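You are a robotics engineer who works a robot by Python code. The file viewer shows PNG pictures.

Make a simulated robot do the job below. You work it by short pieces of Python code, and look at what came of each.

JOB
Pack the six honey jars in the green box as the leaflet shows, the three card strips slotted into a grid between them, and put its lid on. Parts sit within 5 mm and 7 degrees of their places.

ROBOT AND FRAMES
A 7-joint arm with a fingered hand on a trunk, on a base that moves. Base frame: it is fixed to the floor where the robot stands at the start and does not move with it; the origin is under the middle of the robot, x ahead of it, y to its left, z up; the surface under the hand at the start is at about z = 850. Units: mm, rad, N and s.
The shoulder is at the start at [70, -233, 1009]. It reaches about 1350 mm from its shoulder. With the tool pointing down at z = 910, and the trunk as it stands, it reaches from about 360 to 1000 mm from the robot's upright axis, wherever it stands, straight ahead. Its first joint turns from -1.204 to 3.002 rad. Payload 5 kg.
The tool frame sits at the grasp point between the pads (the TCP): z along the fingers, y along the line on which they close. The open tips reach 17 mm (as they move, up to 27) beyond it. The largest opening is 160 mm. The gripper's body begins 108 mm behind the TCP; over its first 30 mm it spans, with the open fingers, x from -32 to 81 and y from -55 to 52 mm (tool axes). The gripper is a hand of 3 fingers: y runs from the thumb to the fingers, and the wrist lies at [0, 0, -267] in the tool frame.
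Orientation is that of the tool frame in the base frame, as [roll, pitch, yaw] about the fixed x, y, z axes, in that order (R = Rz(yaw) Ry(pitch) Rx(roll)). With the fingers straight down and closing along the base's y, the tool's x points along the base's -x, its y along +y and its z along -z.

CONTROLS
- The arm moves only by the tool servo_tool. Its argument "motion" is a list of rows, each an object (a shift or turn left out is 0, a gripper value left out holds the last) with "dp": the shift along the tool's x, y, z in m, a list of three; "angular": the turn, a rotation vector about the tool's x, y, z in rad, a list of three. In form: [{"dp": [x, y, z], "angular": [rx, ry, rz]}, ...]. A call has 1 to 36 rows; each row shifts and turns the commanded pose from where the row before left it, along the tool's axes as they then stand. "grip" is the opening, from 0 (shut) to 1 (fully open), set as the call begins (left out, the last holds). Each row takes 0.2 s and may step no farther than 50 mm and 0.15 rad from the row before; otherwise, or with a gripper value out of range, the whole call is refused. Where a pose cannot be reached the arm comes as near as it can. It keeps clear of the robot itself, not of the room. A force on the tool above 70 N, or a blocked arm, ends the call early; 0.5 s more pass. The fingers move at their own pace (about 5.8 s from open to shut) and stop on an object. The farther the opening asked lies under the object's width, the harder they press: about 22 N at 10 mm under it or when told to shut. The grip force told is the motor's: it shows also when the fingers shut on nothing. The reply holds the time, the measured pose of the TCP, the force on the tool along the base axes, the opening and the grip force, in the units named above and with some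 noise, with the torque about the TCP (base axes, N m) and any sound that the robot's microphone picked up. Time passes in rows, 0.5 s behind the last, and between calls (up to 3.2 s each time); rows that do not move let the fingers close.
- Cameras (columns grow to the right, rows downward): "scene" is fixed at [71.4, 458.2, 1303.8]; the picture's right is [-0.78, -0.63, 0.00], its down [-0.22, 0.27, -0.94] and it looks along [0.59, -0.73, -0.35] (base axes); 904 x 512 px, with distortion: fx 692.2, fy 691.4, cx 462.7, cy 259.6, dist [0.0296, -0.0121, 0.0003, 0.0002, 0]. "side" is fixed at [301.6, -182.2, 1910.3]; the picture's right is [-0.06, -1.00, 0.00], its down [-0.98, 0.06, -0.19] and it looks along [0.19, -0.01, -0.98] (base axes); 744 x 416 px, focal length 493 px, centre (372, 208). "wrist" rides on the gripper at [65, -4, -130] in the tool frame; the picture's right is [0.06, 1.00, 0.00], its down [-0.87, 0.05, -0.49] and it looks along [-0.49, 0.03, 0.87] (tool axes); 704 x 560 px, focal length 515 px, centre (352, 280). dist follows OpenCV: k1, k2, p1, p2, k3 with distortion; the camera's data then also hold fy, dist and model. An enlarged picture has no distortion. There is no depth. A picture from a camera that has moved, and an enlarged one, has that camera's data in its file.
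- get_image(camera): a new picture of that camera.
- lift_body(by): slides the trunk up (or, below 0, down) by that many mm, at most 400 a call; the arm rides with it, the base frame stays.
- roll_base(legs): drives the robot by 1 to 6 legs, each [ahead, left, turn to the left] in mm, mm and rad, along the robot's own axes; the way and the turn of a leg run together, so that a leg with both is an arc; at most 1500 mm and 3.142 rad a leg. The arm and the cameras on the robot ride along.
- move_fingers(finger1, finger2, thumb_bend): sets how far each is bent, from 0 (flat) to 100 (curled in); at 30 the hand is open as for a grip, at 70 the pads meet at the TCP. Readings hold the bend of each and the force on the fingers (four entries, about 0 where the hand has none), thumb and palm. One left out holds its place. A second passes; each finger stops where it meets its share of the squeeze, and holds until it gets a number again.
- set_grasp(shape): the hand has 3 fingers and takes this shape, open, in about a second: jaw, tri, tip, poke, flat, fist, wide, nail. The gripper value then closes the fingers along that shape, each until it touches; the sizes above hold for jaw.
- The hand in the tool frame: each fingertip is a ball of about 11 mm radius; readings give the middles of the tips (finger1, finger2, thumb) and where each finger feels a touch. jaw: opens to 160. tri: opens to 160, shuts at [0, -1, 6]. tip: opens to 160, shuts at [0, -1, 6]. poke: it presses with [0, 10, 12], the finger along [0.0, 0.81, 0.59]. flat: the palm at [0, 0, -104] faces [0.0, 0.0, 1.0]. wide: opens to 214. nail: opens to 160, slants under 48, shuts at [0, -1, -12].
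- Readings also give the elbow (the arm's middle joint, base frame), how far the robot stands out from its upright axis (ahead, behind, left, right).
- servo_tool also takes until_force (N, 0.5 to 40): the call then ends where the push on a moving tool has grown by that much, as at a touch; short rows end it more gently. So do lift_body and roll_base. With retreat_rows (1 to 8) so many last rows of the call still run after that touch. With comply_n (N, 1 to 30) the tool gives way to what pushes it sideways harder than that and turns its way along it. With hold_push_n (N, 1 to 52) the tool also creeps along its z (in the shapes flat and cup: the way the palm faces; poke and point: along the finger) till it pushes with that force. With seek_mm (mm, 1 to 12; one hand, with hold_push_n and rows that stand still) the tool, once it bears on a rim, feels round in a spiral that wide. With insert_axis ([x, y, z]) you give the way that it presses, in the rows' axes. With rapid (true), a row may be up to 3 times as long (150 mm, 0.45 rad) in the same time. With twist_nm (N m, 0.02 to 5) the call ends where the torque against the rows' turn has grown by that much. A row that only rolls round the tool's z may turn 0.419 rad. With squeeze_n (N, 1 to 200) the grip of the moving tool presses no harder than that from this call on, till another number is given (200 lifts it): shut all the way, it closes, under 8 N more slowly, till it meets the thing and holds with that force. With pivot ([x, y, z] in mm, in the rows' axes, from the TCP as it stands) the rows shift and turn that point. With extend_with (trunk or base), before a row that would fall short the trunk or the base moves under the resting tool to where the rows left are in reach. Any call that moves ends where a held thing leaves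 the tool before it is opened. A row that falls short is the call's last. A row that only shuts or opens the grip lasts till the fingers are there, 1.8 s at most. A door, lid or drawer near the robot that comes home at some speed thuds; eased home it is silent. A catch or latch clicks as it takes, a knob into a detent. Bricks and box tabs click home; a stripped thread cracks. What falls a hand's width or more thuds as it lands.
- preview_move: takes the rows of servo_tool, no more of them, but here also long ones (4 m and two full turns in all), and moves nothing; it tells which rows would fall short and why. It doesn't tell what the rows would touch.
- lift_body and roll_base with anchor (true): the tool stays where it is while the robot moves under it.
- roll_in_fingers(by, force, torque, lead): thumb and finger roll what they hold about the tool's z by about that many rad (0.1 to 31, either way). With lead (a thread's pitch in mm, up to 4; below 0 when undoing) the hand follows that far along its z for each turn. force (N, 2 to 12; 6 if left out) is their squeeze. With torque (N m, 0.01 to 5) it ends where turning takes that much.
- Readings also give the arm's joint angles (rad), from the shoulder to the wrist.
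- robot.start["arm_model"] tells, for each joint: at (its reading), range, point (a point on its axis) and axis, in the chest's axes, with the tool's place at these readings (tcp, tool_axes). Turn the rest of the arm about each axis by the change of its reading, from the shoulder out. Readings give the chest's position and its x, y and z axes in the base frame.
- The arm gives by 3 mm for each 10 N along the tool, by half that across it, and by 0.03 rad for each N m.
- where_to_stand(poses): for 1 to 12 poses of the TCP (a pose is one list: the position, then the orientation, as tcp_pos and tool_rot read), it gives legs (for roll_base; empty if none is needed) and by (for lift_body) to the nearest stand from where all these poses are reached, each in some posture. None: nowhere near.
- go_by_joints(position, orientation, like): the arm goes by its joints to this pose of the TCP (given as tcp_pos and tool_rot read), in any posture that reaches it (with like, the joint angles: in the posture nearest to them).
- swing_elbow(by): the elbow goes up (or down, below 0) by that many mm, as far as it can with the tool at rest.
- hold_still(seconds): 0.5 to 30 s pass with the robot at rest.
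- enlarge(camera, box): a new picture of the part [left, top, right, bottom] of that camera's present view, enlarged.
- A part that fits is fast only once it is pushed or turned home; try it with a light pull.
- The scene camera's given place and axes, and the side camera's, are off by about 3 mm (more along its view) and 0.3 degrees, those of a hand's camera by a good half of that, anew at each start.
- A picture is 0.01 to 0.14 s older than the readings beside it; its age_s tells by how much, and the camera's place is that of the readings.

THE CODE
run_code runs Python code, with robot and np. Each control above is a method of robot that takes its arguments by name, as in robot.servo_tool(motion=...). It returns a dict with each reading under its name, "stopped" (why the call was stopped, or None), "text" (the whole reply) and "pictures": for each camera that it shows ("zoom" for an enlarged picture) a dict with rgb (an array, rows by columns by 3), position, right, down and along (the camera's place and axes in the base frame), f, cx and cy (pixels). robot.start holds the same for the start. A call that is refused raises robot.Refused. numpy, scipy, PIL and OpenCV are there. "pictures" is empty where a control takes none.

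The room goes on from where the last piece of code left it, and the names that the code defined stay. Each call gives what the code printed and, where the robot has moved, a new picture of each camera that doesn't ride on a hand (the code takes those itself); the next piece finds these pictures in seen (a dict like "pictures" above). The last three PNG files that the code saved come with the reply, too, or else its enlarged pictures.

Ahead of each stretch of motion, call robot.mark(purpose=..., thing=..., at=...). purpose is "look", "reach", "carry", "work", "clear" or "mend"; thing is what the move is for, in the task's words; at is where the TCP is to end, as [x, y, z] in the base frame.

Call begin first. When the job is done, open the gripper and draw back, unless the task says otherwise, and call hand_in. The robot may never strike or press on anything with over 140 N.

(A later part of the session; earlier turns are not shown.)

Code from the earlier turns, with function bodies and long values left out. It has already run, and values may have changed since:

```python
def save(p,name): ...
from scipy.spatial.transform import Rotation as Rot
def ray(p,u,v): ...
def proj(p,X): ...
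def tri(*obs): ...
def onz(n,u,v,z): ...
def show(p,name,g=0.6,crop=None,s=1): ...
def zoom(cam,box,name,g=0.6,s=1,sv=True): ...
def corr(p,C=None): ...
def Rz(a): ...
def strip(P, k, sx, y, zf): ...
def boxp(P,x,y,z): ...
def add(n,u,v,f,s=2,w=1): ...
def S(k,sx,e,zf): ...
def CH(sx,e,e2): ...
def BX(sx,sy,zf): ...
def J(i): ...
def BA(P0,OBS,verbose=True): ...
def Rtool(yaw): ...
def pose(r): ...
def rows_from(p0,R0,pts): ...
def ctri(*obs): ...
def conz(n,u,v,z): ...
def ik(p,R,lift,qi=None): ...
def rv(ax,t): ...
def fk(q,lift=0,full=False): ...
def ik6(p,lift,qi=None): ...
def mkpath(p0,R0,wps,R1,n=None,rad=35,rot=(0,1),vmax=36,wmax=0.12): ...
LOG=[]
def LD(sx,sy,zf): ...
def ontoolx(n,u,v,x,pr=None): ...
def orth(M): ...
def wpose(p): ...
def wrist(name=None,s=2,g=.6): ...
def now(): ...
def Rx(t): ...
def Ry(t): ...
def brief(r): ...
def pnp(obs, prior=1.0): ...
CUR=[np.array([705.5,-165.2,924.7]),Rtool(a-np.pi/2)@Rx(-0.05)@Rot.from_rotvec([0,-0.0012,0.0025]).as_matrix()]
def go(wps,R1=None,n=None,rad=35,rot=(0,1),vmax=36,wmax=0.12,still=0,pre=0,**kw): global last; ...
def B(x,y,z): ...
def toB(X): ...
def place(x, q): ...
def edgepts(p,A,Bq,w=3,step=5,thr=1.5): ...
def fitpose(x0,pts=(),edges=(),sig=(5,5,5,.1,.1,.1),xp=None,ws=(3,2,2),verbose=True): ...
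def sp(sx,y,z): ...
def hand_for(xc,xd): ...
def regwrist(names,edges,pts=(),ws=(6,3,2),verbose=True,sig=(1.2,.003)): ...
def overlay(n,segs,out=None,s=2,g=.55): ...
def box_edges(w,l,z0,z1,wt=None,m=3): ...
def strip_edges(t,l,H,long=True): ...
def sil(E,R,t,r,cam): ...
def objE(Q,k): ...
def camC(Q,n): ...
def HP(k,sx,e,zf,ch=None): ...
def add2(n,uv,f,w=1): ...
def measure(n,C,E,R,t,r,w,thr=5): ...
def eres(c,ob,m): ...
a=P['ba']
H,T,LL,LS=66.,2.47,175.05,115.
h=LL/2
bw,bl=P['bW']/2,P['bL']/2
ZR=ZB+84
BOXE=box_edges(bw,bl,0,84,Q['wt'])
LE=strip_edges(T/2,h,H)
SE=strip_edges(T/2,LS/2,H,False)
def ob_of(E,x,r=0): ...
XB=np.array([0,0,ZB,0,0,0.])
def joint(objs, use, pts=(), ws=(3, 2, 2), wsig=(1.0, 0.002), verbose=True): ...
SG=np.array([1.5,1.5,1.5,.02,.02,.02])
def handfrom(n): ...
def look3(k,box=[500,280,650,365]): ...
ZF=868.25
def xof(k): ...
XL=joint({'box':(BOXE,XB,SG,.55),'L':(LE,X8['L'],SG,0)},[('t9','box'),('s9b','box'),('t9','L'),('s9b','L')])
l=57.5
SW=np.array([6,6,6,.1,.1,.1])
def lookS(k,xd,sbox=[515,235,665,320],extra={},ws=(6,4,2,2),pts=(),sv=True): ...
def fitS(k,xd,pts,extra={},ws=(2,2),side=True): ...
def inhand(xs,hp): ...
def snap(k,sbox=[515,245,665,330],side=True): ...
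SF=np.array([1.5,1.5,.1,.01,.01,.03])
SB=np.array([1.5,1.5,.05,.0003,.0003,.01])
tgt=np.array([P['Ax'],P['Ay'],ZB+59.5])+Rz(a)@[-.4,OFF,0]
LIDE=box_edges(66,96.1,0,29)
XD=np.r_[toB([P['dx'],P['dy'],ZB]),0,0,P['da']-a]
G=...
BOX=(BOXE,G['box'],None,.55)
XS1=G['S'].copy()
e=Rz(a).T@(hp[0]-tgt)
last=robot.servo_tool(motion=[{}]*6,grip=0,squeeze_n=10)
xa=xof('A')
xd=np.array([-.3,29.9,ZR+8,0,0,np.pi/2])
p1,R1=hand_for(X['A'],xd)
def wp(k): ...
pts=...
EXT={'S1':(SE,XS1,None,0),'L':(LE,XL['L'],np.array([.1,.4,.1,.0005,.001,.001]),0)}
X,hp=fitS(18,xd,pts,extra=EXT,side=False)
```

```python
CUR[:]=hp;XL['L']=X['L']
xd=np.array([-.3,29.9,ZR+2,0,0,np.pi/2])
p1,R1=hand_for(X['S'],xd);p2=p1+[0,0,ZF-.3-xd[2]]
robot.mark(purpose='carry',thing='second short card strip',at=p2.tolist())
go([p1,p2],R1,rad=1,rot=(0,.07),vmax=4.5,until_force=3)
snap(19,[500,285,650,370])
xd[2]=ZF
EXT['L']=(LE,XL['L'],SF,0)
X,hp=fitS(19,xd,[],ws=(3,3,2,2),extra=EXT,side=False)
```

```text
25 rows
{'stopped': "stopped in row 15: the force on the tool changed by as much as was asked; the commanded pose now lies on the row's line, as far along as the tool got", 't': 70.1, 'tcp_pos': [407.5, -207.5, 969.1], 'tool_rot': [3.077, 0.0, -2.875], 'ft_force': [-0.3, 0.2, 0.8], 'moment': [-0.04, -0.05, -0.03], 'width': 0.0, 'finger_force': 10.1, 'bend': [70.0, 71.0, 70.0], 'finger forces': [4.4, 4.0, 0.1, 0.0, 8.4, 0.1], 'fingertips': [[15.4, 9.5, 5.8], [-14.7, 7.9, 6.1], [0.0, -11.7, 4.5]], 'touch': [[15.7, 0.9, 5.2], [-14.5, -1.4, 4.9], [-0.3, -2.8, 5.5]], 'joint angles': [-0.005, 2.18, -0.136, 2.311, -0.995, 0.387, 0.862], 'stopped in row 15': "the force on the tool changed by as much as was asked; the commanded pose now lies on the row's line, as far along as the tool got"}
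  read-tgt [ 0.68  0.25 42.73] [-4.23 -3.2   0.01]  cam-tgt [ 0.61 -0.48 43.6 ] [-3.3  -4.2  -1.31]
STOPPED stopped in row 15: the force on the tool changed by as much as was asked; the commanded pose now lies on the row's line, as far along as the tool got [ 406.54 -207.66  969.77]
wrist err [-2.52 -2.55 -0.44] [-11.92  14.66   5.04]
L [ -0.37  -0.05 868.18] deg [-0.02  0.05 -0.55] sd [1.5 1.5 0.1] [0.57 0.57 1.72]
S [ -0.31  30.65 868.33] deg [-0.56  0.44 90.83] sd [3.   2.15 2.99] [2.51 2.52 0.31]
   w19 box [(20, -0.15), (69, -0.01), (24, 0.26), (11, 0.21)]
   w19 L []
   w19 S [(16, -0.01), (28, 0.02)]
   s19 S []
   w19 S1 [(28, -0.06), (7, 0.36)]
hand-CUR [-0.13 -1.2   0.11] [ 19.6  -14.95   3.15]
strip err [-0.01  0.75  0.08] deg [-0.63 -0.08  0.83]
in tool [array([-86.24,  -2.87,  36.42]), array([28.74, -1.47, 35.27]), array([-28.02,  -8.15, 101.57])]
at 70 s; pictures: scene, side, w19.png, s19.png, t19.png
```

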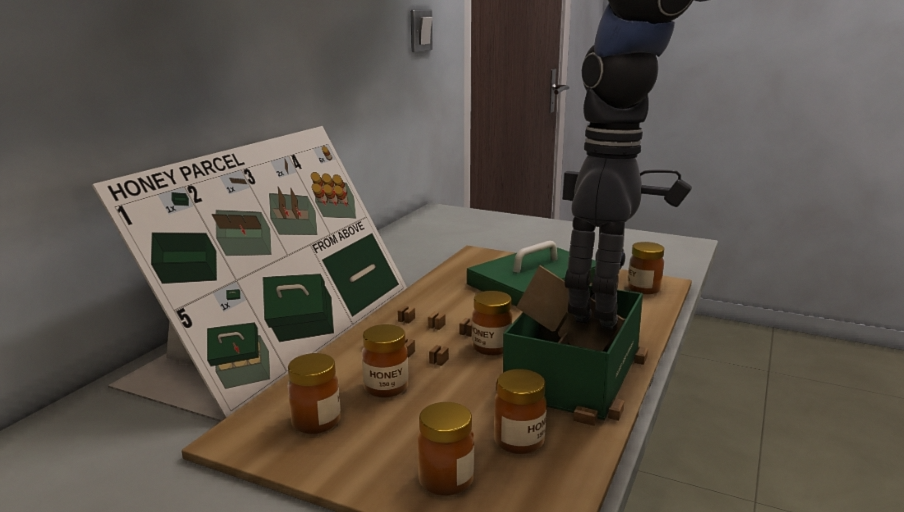

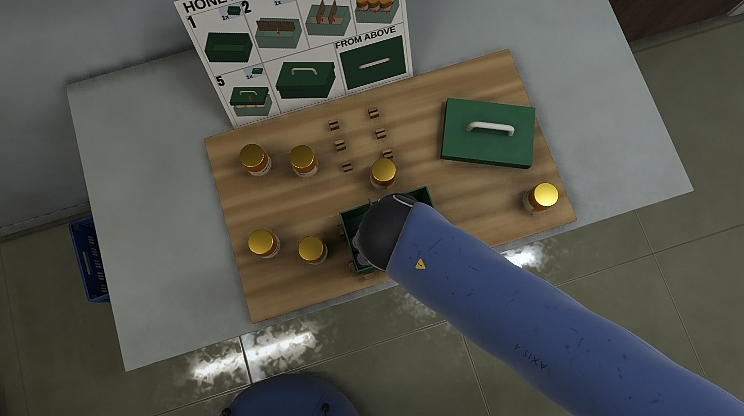

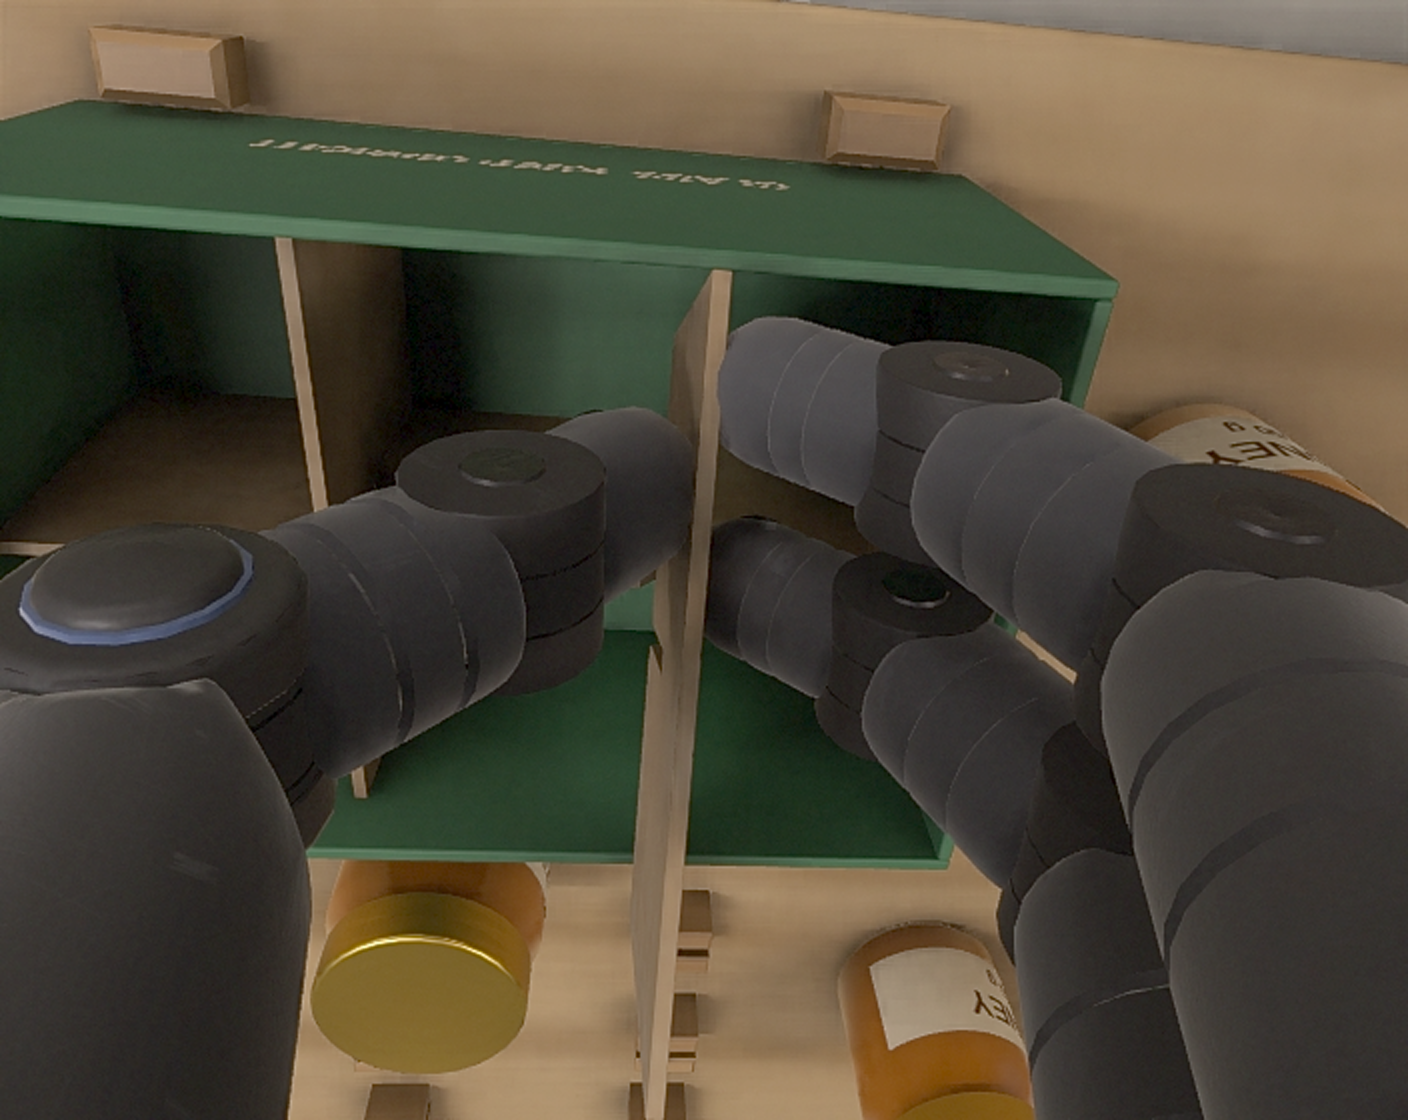

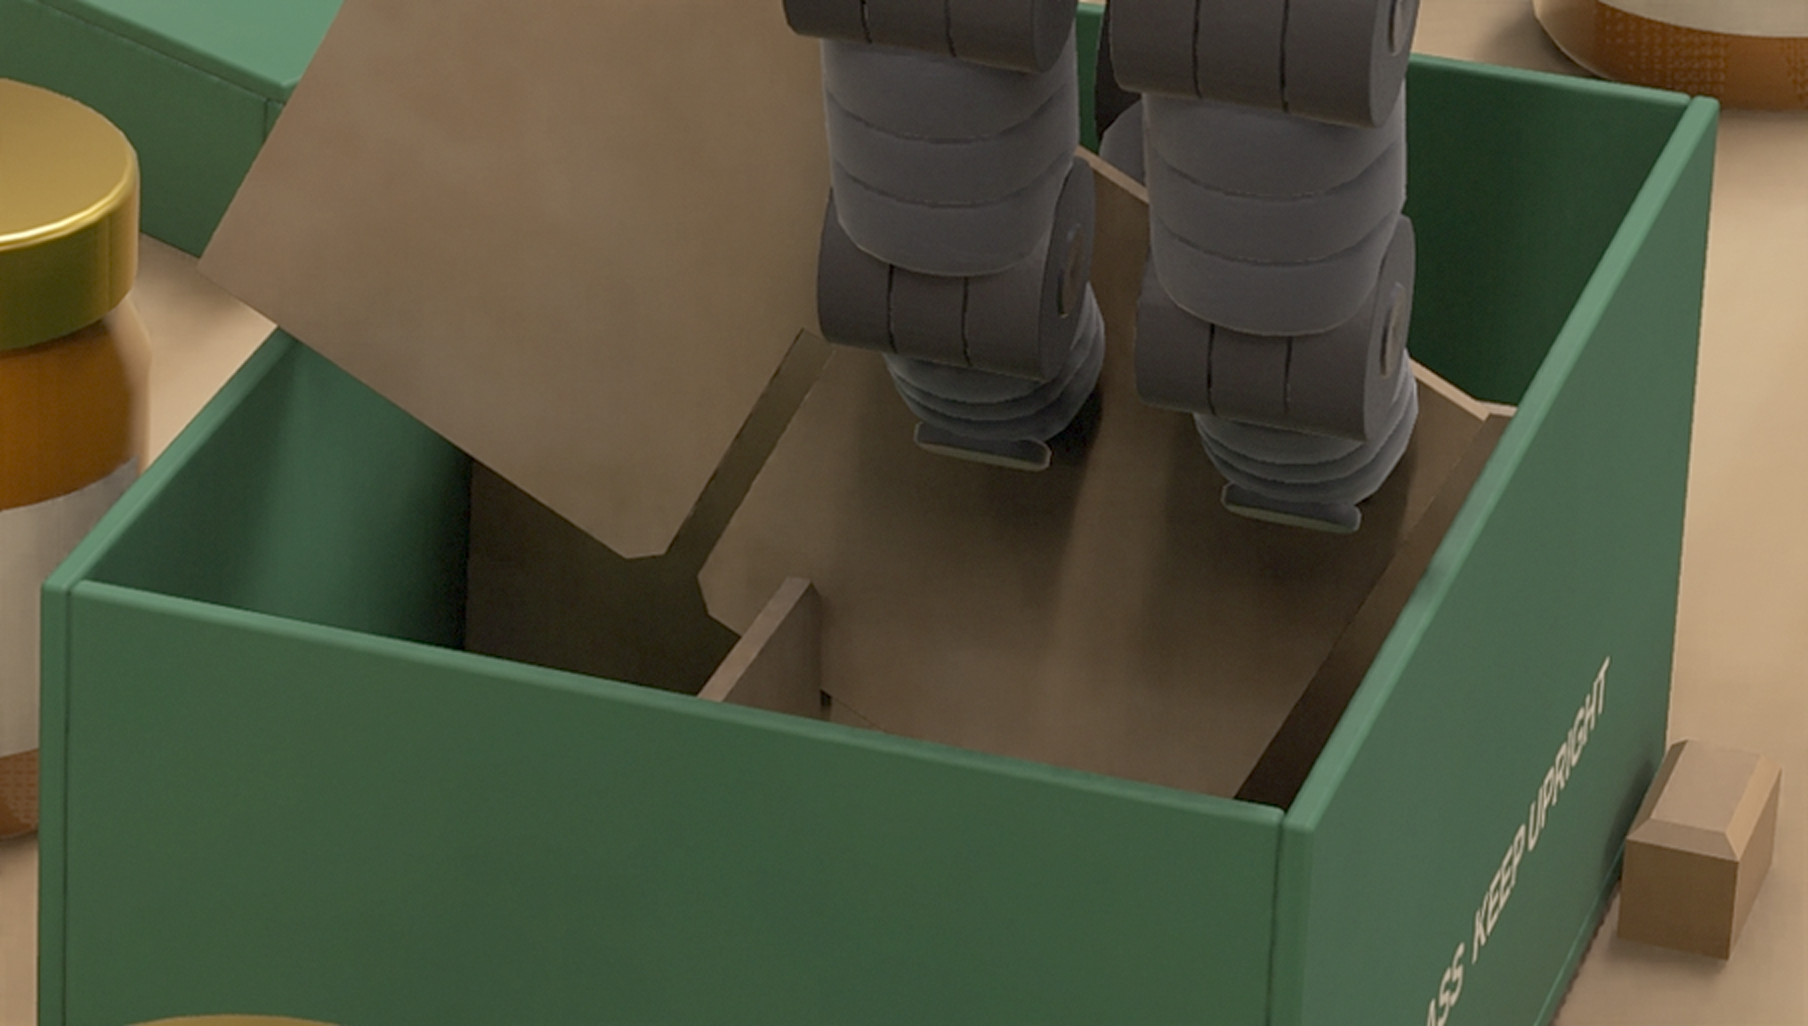

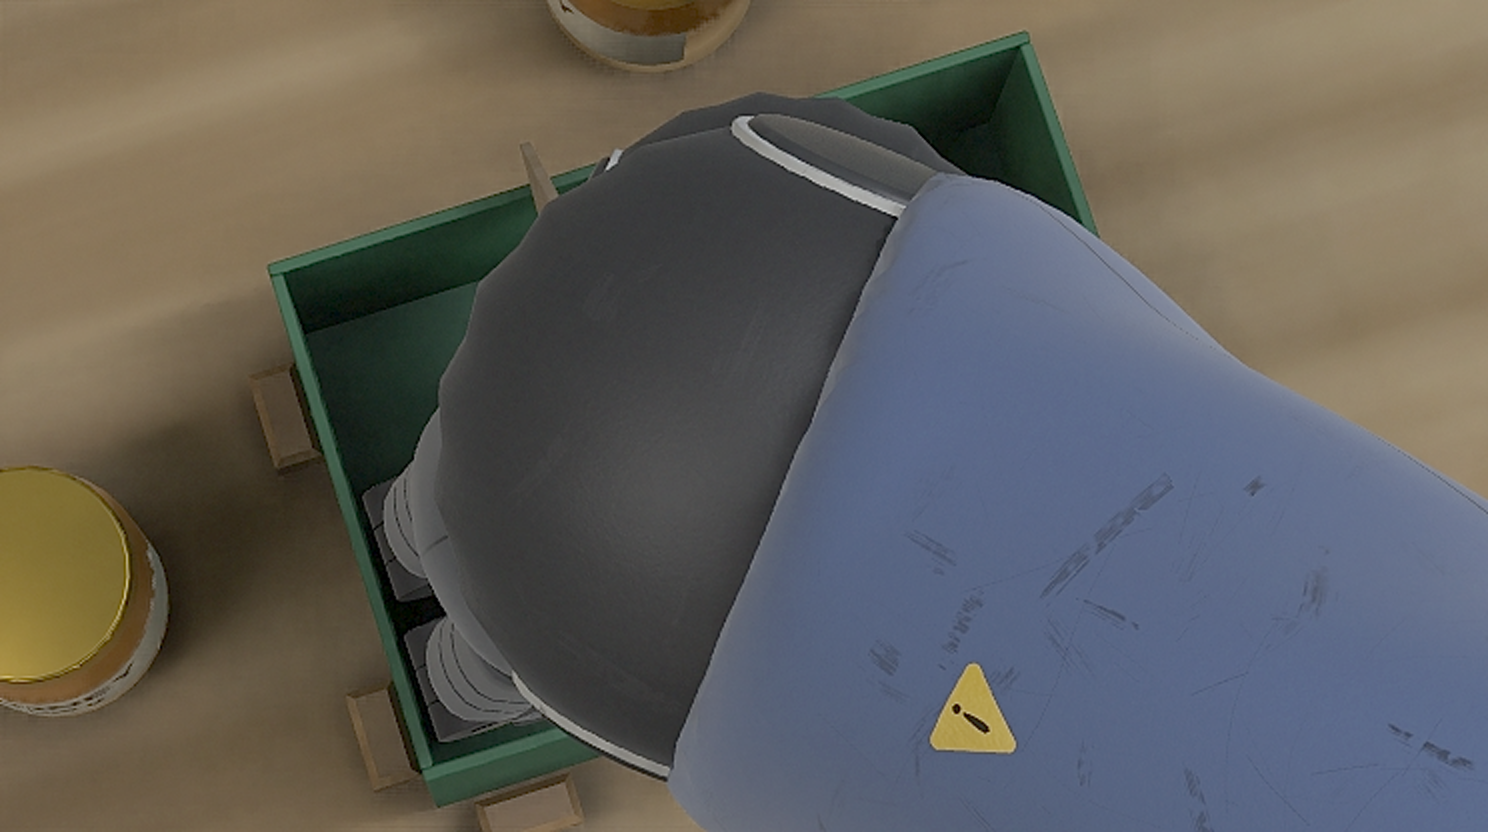

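```python
def rvS(tx,ty,yaw=np.pi/2): return (Rot.from_rotvec([tx,ty,0])*Rot.from_rotvec([0,0,yaw])).as_rotvec()
x0=np.r_[20,30,928,rvS(0,-.45)]
zoom('scene',[495,258,645,343],'s19b',s=2)
pts=[('s19',(195,268),'S',sp(1,-l,0)),('s19',(628,558),'S',sp(1,-4.9,0)),('s19',(1483,420),'S',sp(1,l,H)),('w19',(713,270),'S',sp(-1,l,H)),('w19',(732,270),'S',sp(1,l,H)),('t19',(520,145),'S',sp(1,-l,0)),
('w19',(1119,282),'box',[-bw,bl,84]),('w19',(948,868),'box',[bw,bl,84]),('w19',(78,99),'box',[-bw,-bl,0]),('w19',(961,175),'box',[-bw,bl,0]),('t19',(267,265),'box',[bw,bl,84]),('t19',(1027,31),'box',[bw,-bl,84]),('s19',(41,584),'box',[bw,bl,84]),('s19',(1721,99),'box',[-bw,-bl,84])]
X=joint({'box':(BOXE,G['box'],SW/2,.55),'S':(SE,x0,SW*2,0)},[(n,k) for n in['w19','s19','s19b','t19'] for k in['box','S']],pts=pts,ws=(3,2,2))
hp=handfrom('w19');print('hand',toB(hp[0]),'target line',toB(p2),1000*Rz(a).T@Rot.from_matrix(hp[1]@CUR[1].T).as_rotvec())
print('tilt',np.degrees((Rot.from_rotvec(X['S'][3:])*Rot.from_rotvec([0,0,np.pi/2]).inv()).as_rotvec()))
ip,iR=inhand(X['S'],hp)
for nm,q in[('f1',[15.4,9.5,5.8]),('f2',[-14.7,8,6.1]),('th',[0,-12,4.5]),('f2 nail',[-15,8,18]),('f2 dist',[-15,29,-13])]: print(nm,iR.T@(np.array(q)-ip))
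print('corners',[toB(w) for w in place(X['S'],[[0,l,0],[0,-l,0],[0,l,H]])])
```

```text
wrist err [ 0.71 -0.58 -0.35] [ 0.9   0.83 -1.64]
box [  0.75   0.01 864.93] deg [0.02 0.87 0.02] sd [0.03 0.05 0.03] [0.01 0.02 0.01]
S [ 19.61  28.67 929.15] deg [-19.82 -19.23  86.91] sd [0.03 0.05 0.03] [0.04 0.04 0.03]
   w19 box [(80, 0.06), (9, 0.1), (17, 0.01), (49, 0.04), (52, 0.01), (13, 0.13)]
   w19 S [(24, 0.14), (9, 0.07), (12, 0.01), (7, -0.07), (37, 0.06), (37, -0.04)]
   s19 box [(21, 0.03), (63, -0.06), (56, -0.21), (29, 0.18), (39, -0.03), (78, 0.05)]
   s19 S [(16, 0.07), (45, -0.0), (7, -0.1), (28, 0.3), (29, -0.45)]
   s19b box [(25, -0.0), (56, -0.03), (55, -0.09), (29, 0.19), (8, 0.13), (40, -0.19)]
   s19b S [(34, -0.06), (17, 0.06), (45, -0.03), (54, 0.35), (14, -0.24)]
   t19 box [(22, -0.15), (14, -0.05), (14, 0.24), (57, -0.27), (46, 0.07)]
   t19 S [(6, 0.12), (7, -0.04)]
   pts [1.0, 0.9, 0.7, 0.2, 0.8, 0.3, 1.4, 1.6, 0.2, 1.7, 0.4, 0.8, 1.1, 0.6]
hand [-29.55  31.13 969.98] target line [-29.18  30.99 926.37] [ 3.24 -3.43  2.93]
tilt [ -0.38 -24.99  -1.54]
f1 [10.11 43.95 59.82]
f2 [10.23 16.8  46.74]
th [-10.58  29.    52.77]
f2 nail [11.01 21.57 35.87]
f2 dist [29.95  8.86 65.56]
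corners [array([-32.49,  30.08, 904.85]), array([ 71.7 ,  27.25, 953.44]), array([-60.36,  30.88, 964.67])]
at 70 s; pictures: s19b.png
```

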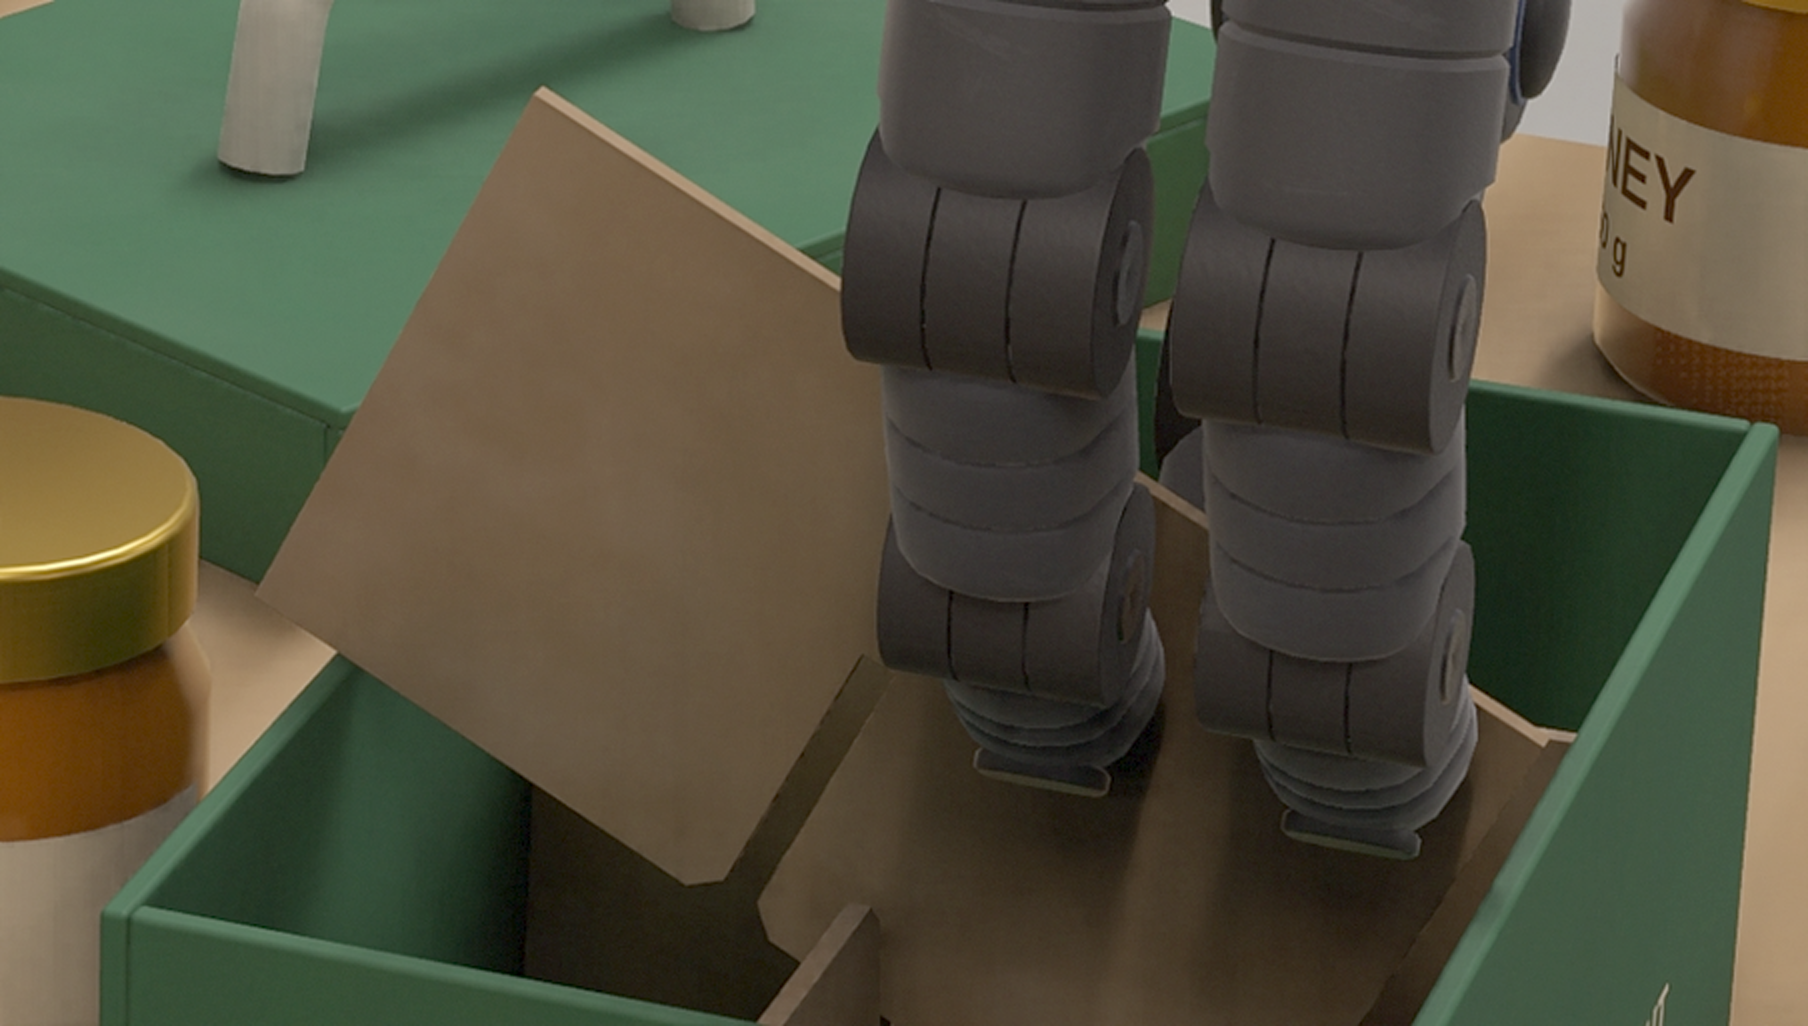

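```python
CUR[:]=hp;XS=X['S']
def xcorner(xc,y,zc,ty,tx=0,yaw=np.pi/2):
    r=rvS(tx,ty,yaw);return np.r_[np.array([xc,y,zc])-Rot.from_rotvec(r).apply([0,l,0]),r]
def run(pts,**kw):
    global last
    p0,R0=CUR;rows=rows_from(p0,R0,pts);pv=robot.preview_move(motion=rows)
    if 'every row is in reach' not in pv['text']: raise Exception('NOT RUN '+pv['text'])
    off=p0-pose(last)[0]
    last=robot.servo_tool(motion=rows,**kw);LOG.append(last);print(len(rows),'rows');brief(last);CUR[:]=[np.array(pts[-1][0]),pts[-1][1]]
    if last['stopped']: CUR[0]=pose(last)[0]+off;print('STOPPED',last['stopped'])
path=[]
for s,lf in zip([0,.03,.1,.2,.32,.45,.58,.71,.83,.92,.975,1],[1.5,4,6,6,6,6,6,6,6,5.5,4.5,3.2]):
    ty=np.radians(-25+21*s);xc=-32.5-24*s;zc=947.75+lf+(59.5-xc)*np.tan(ty)
    path.append(hand_for(XS,xcorner(xc,30.05,zc,ty,np.radians(-.38)*(1-s),np.pi/2-np.radians(1.45)*(1-s))))
print([toB(p) for p,R in path])
end=hand_for(XS,np.array([0,30,ZF+17,0,0,np.pi/2]))
pv=robot.preview_move(motion=rows_from(*CUR,path+[end]));print(pv['text'])
assert 'every row' in pv['text']
robot.mark(purpose='mend',thing='second short card strip',at=path[-1][0].tolist())
run(path)
snap(20,[500,252,650,337])
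```

```text
[array([-29.58,  30.79, 971.49]), array([-29.59,  30.8 , 974.85]), array([-29.6 ,  30.82, 978.86]), array([-29.62,  30.85, 981.73]), array([-29.67,  30.89, 985.17]), array([-29.73,  30.94, 988.92]), array([-29.83,  30.98, 992.7 ]), array([-29.97,  31.03, 996.54]), array([ -30.14,   31.07, 1000.15]), array([ -30.29,   31.11, 1002.41]), array([ -30.4 ,   31.13, 1003.12]), array([ -30.45,   31.14, 1002.61])]
every row is in reach
fingertips at the last pose, as now bent (base frame): [[393.0, -203.0, 944.0], [419.0, -196.0, 931.0], [411.0, -219.0, 937.0]]
12 rows
{'stopped': None, 't': 73.0, 'tcp_pos': [407.9, -208.8, 1001.9], 'tool_rot': [3.062, -0.365, -2.847], 'ft_force': [0.3, -0.3, 0.2], 'moment': [0.0, 0.0, -0.03], 'width': 0.0, 'finger_force': 10.0, 'bend': [71.0, 71.0, 70.0], 'finger forces': [4.5, 4.1, 0.1, 0.1, 8.5, 0.0], 'fingertips': [[14.8, 8.1, 5.0], [-14.7, 7.9, 6.1], [0.0, -11.7, 4.5]], 'touch': [[15.4, 0.0, 4.3], [-14.2, 0.6, 6.1], [0.8, -3.0, 5.1]], 'joint angles': [-0.291, 2.314, 0.056, 2.11, -1.168, 0.752, 0.723]}
at 73 s; pictures: scene, side, w20.png, s20.png, t20.png
```

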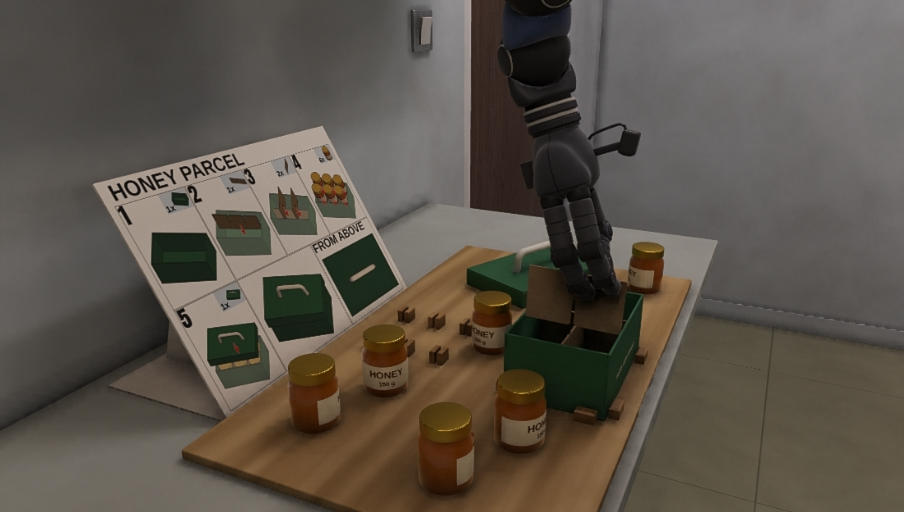

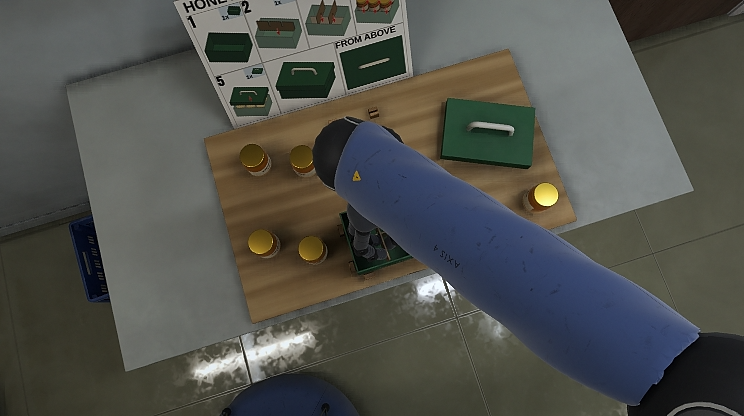

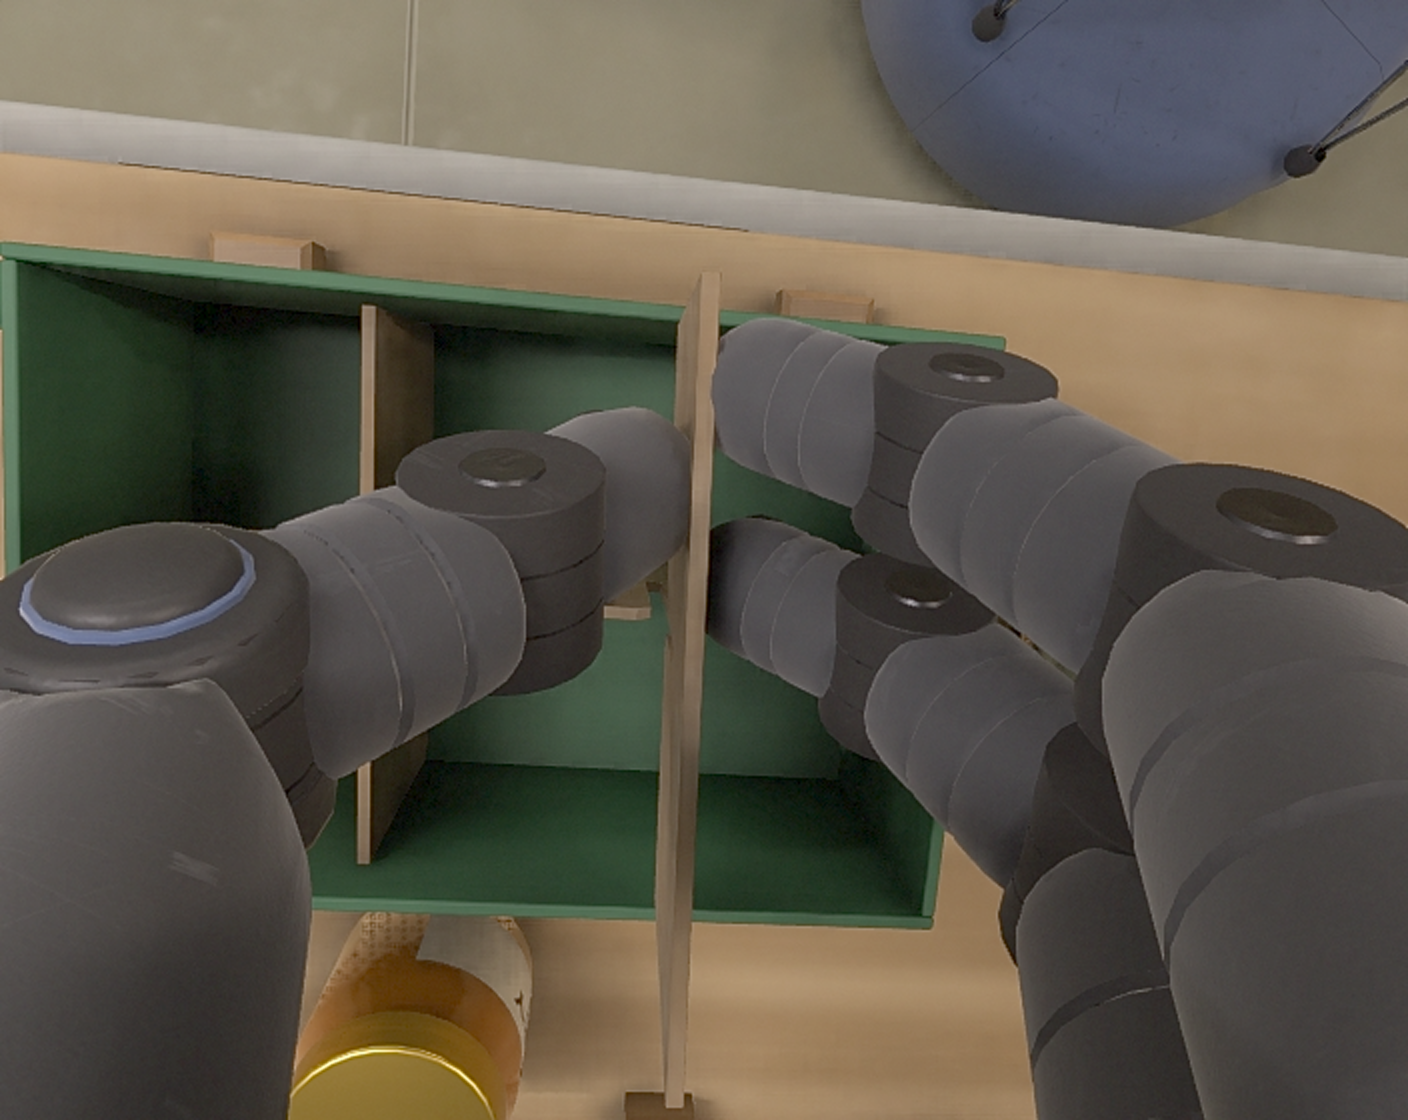

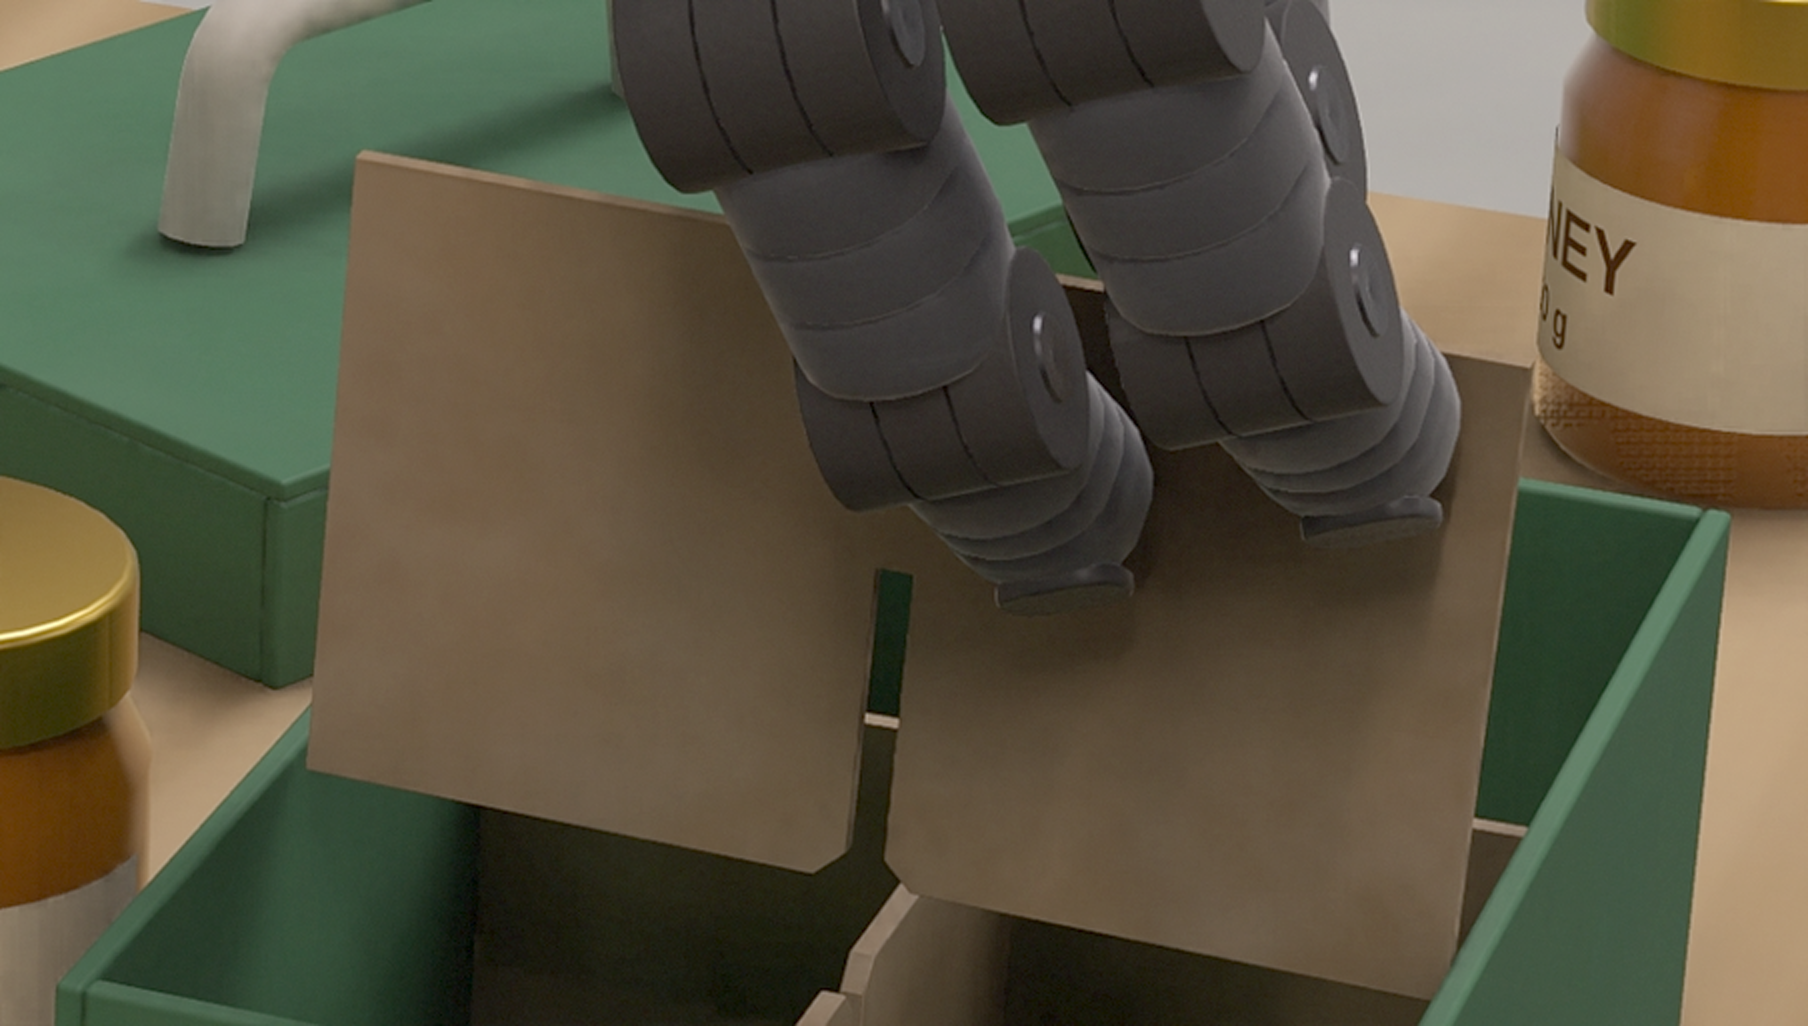

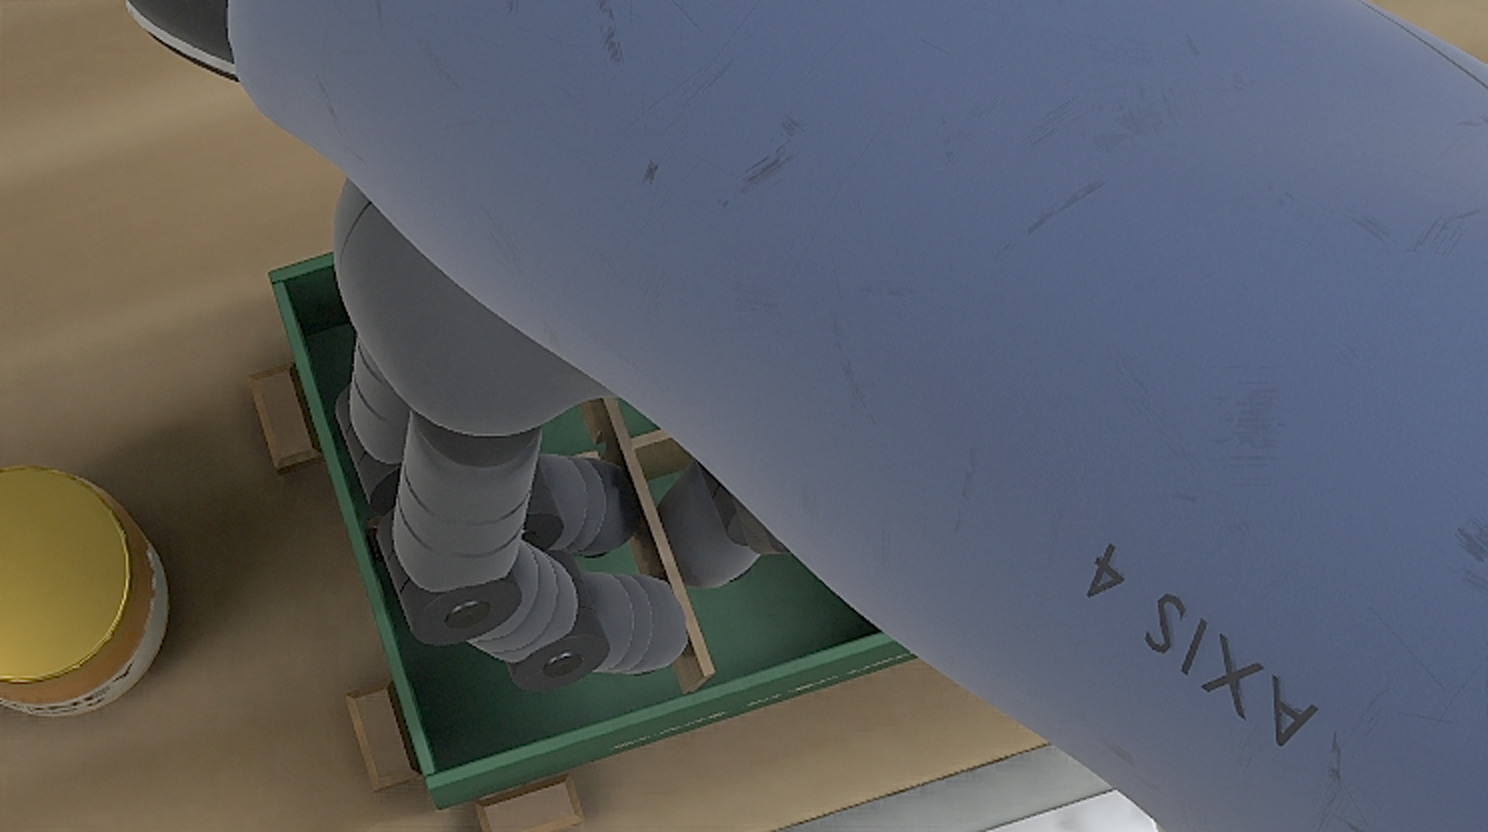

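```python
x0=xcorner(-56.5,30,943,np.radians(-3))
pts=[('s20',(307,768),'S',sp(1,-l,0)),('s20',(356,161),'S',sp(1,-l,H)),('s20',(1526,369),'S',sp(1,l,H)),('w20',(702,272),'S',sp(-1,l,H)),('w20',(721,273),'S',sp(1,l,H)),('w20',(668,1107),'S',sp(-1,-l,H)),('w20',(684,1107),'S',sp(1,-l,H)),('t20',(704,678),'S',sp(1,l,H)),
('w20',(1005,337),'box',[-bw,bl,84]),('w20',(933,930),'box',[bw,bl,84]),('w20',(1,241),'box',[-bw,-bl,84]),('t20',(268,272),'box',[bw,bl,84]),('s20',(57,986),'box',[bw,bl,84]),('s20',(1732,512),'box',[-bw,-bl,84]),
('w20',(362,305),'S1',sp(-1,l,H)),('w20',(358,863),'S1',sp(-1,-l,H)),('w20',(640,618),'L',sp(1,25.1,H)),('s20',(821,991),'L',sp(1,34.9,H)),('s20',(852,953),'L',sp(1,25.1,H))]
X=joint({'box':(BOXE,XB,SB,.55),'S':(SE,x0,SW,0),'L':(LE,XL['L']+[.8,0,0,0,0,0],np.array([1,1,.1,.001,.005,.01]),0),'S1':(SE,XS1+[.8,0,0,0,0,0],SF,0)},[(n,k) for n in['w20','s20','t20'] for k in['box','S','L']]+[('w20','S1')],pts=pts,ws=(2,2))
hp=handfrom('w20');print('hand-CUR',Rz(a).T@(hp[0]-CUR[0]),1000*Rz(a).T@Rot.from_matrix(hp[1]@CUR[1].T).as_rotvec())
def rep(X):
    print('tilt',np.degrees((Rot.from_rotvec(X['S'][3:])*Rot.from_rotvec([0,0,np.pi/2]).inv()).as_rotvec()))
    print('corners',[toB(w) for w in place(X['S'],[[0,l,0],[0,-l,0],[0,0,0]])],'walls',[toB(w) for w in place(X['box'],[[-58.5,30,84],[58.5,30,84]])],'slot',toB(place(X['L'],[0,30,H])[0]))
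rep(X)
```

```text
wrist err [ 1.55 -1.47  0.33] [-0.75 -0.66 -0.46]
box [  0.45   0.2  864.32] deg [0.02 0.01 0.12] sd [0.03 0.06 0.03] [0.02 0.02 0.02]
S [ -0.45  31.66 945.84] deg [-0.38 -2.72 92.33] sd [0.03 0.05 0.03] [0.05 0.04 0.04]
L [  0.69   0.01 868.26] deg [-0.02  0.11 -0.85] sd [0.07 0.37 0.12] [0.06 0.09 0.1 ]
S1 [  0.86 -29.09 868.36] deg [ 0.6  -0.6  91.67] sd [0.25 0.14 0.1 ] [0.25 0.22 0.08]
   w20 box [(70, 0.03), (45, 0.01), (13, 0.18)]
   w20 S [(24, 0.21), (14, -0.02), (20, -0.11), (37, -0.03), (37, 0.01)]
   w20 L [(7, 0.01)]
   s20 box [(18, 0.15), (47, -0.09), (52, -0.19), (31, -0.03), (11, -0.09)]
   s20 S [(36, 0.1), (10, 0.1), (48, -0.34), (49, -0.1), (50, -0.06), (57, 0.31)]
   s20 L [(8, -0.1)]
   t20 box [(43, 0.09), (34, 0.34), (6, -0.27), (46, -0.11)]
   t20 S [(25, 0.03), (8, -0.13)]
   t20 L [(6, -0.02)]
   w20 S1 [(9, 0.0), (18, -0.0), (10, 0.01), (10, 0.0)]
   pts [0.5, 1.6, 2.1, 0.6, 0.5, 1.0, 0.3, 0.6, 1.6, 0.6, 1.3, 0.4, 1.7, 0.4, 0.0, 0.3, 2.3, 0.8, 1.4]
hand-CUR [ 0.65 -0.97  0.19] [-5.39 -3.09  0.24]
tilt [ 1.48 -1.96  2.35]
corners [array([-57.86,  29.33, 943.84]), array([ 56.97,  33.98, 947.83]), array([ -0.45,  31.66, 945.84])] walls [array([-58.11,  30.04, 948.34]), array([ 58.89,  30.29, 948.33])] slot [  1.27  30.03 934.25]
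at 73 s; pictures: none, as the robot has not moved
```

```python
CUR[:]=hp;G['box']=X['box'];BOX=(BOXE,G['box'],None,.55);XL['L']=X['L'];XS1=X['S1']
xd=np.array([.45,30.03,ZF+H+1.5,0,0,np.pi/2])
p1,R1=hand_for(X['S'],xd)
robot.mark(purpose='carry',thing='second short card strip',at=(p1-[0,0,50]).tolist())
go([CUR[0]+[0,0,-3],p1],R1,rad=2,rot=(.15,.9),vmax=2.2,until_force=2.5)
snap(21,[500,262,650,347])
def wp(k): return [('w%d'%k,uv,'S',q) for uv,q in[((702,272),sp(-1,l,H)),((721,273),sp(1,l,H)),((668,1107),sp(-1,-l,H)),((684,1107),sp(1,-l,H))]]
EXT={'S1':(SE,XS1,None,0),'L':(LE,XL['L'],np.array([.3,.3,.1,.0005,.002,.002]),0)}
X,hp=fitS(21,xd,wp(21),extra=EXT,ws=(4,3,2,2));rep(X)
```

```text
6 rows
{'stopped': None, 't': 74.4, 'tcp_pos': [409.2, -207.7, 992.9], 'tool_rot': [3.085, -0.398, -2.888], 'ft_force': [0.1, 0.7, 0.9], 'moment': [0.02, 0.01, 0.05], 'width': 0.0, 'finger_force': 10.2, 'bend': [71.0, 71.0, 70.0], 'finger forces': [4.2, 4.2, 0.1, 0.0, 8.4, 0.1], 'fingertips': [[15.8, 9.1, 4.8], [-14.7, 7.9, 6.1], [0.0, -11.7, 4.5]], 'touch': [[15.1, 0.4, 4.8], [-15.4, 0.2, 6.1], [0.0, -2.7, 4.7]], 'joint angles': [-0.34, 2.327, 0.072, 2.094, -1.169, 0.759, 0.759]}
  read-tgt [ 0.26 -0.68 -0.78] [-2.72  0.61 -4.95]  cam-tgt [ 0.92 -1.53  0.64] [-4.13  1.45 -6.13]
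wrist err [ 2.03 -0.46  0.43] [-0.67 -1.97  0.59]
L [  0.69   0.01 868.26] deg [-0.02  0.11 -0.85] sd [0.3 0.3 0.1] [0.03 0.11 0.11]
S [ -0.78  29.93 935.93] deg [ 0.66  0.64 89.49] sd [0.03 0.04 0.02] [0.04 0.04 0.04]
   w21 box [(75, 0.13), (47, 0.06), (9, 0.02)]
   w21 L []
   w21 S [(24, 0.19), (13, -0.02), (15, -0.32), (28, -0.11), (38, -0.08)]
   s21 S [(27, 0.08), (9, 0.11), (50, -0.28), (48, -0.12), (48, -0.09), (55, 0.22)]
   t21 S [(25, -0.02), (6, -0.25), (8, 0.0)]
   t21 L []
   w21 S1 [(12, 0.05), (19, -0.06), (6, -0.09), (9, -0.14), (8, 0.07)]
   pts [3.1, 3.1, 5.7, 5.1]
hand-CUR [0.14 0.06 0.31] [4.34 0.47 3.25]
strip err [-1.23 -0.1   0.18] deg [ 0.01  0.83 -0.51]
in tool [array([-75.09,  -0.4 , -39.38]), array([31.53, -0.76,  3.71]), array([-46.49,  -4.01,  43.27])]
tilt [ 0.01  0.83 -0.51]
corners [array([-58.27,  30.45, 936.76]), array([ 56.71,  29.42, 935.1 ]), array([ -0.78,  29.93, 935.93])] walls [array([-58.11,  30.04, 948.34]), array([ 58.89,  30.29, 948.33])] slot [  1.27  30.03 934.25]
at 74 s; pictures: scene, side, w21.png, s21.png, t21.png
```

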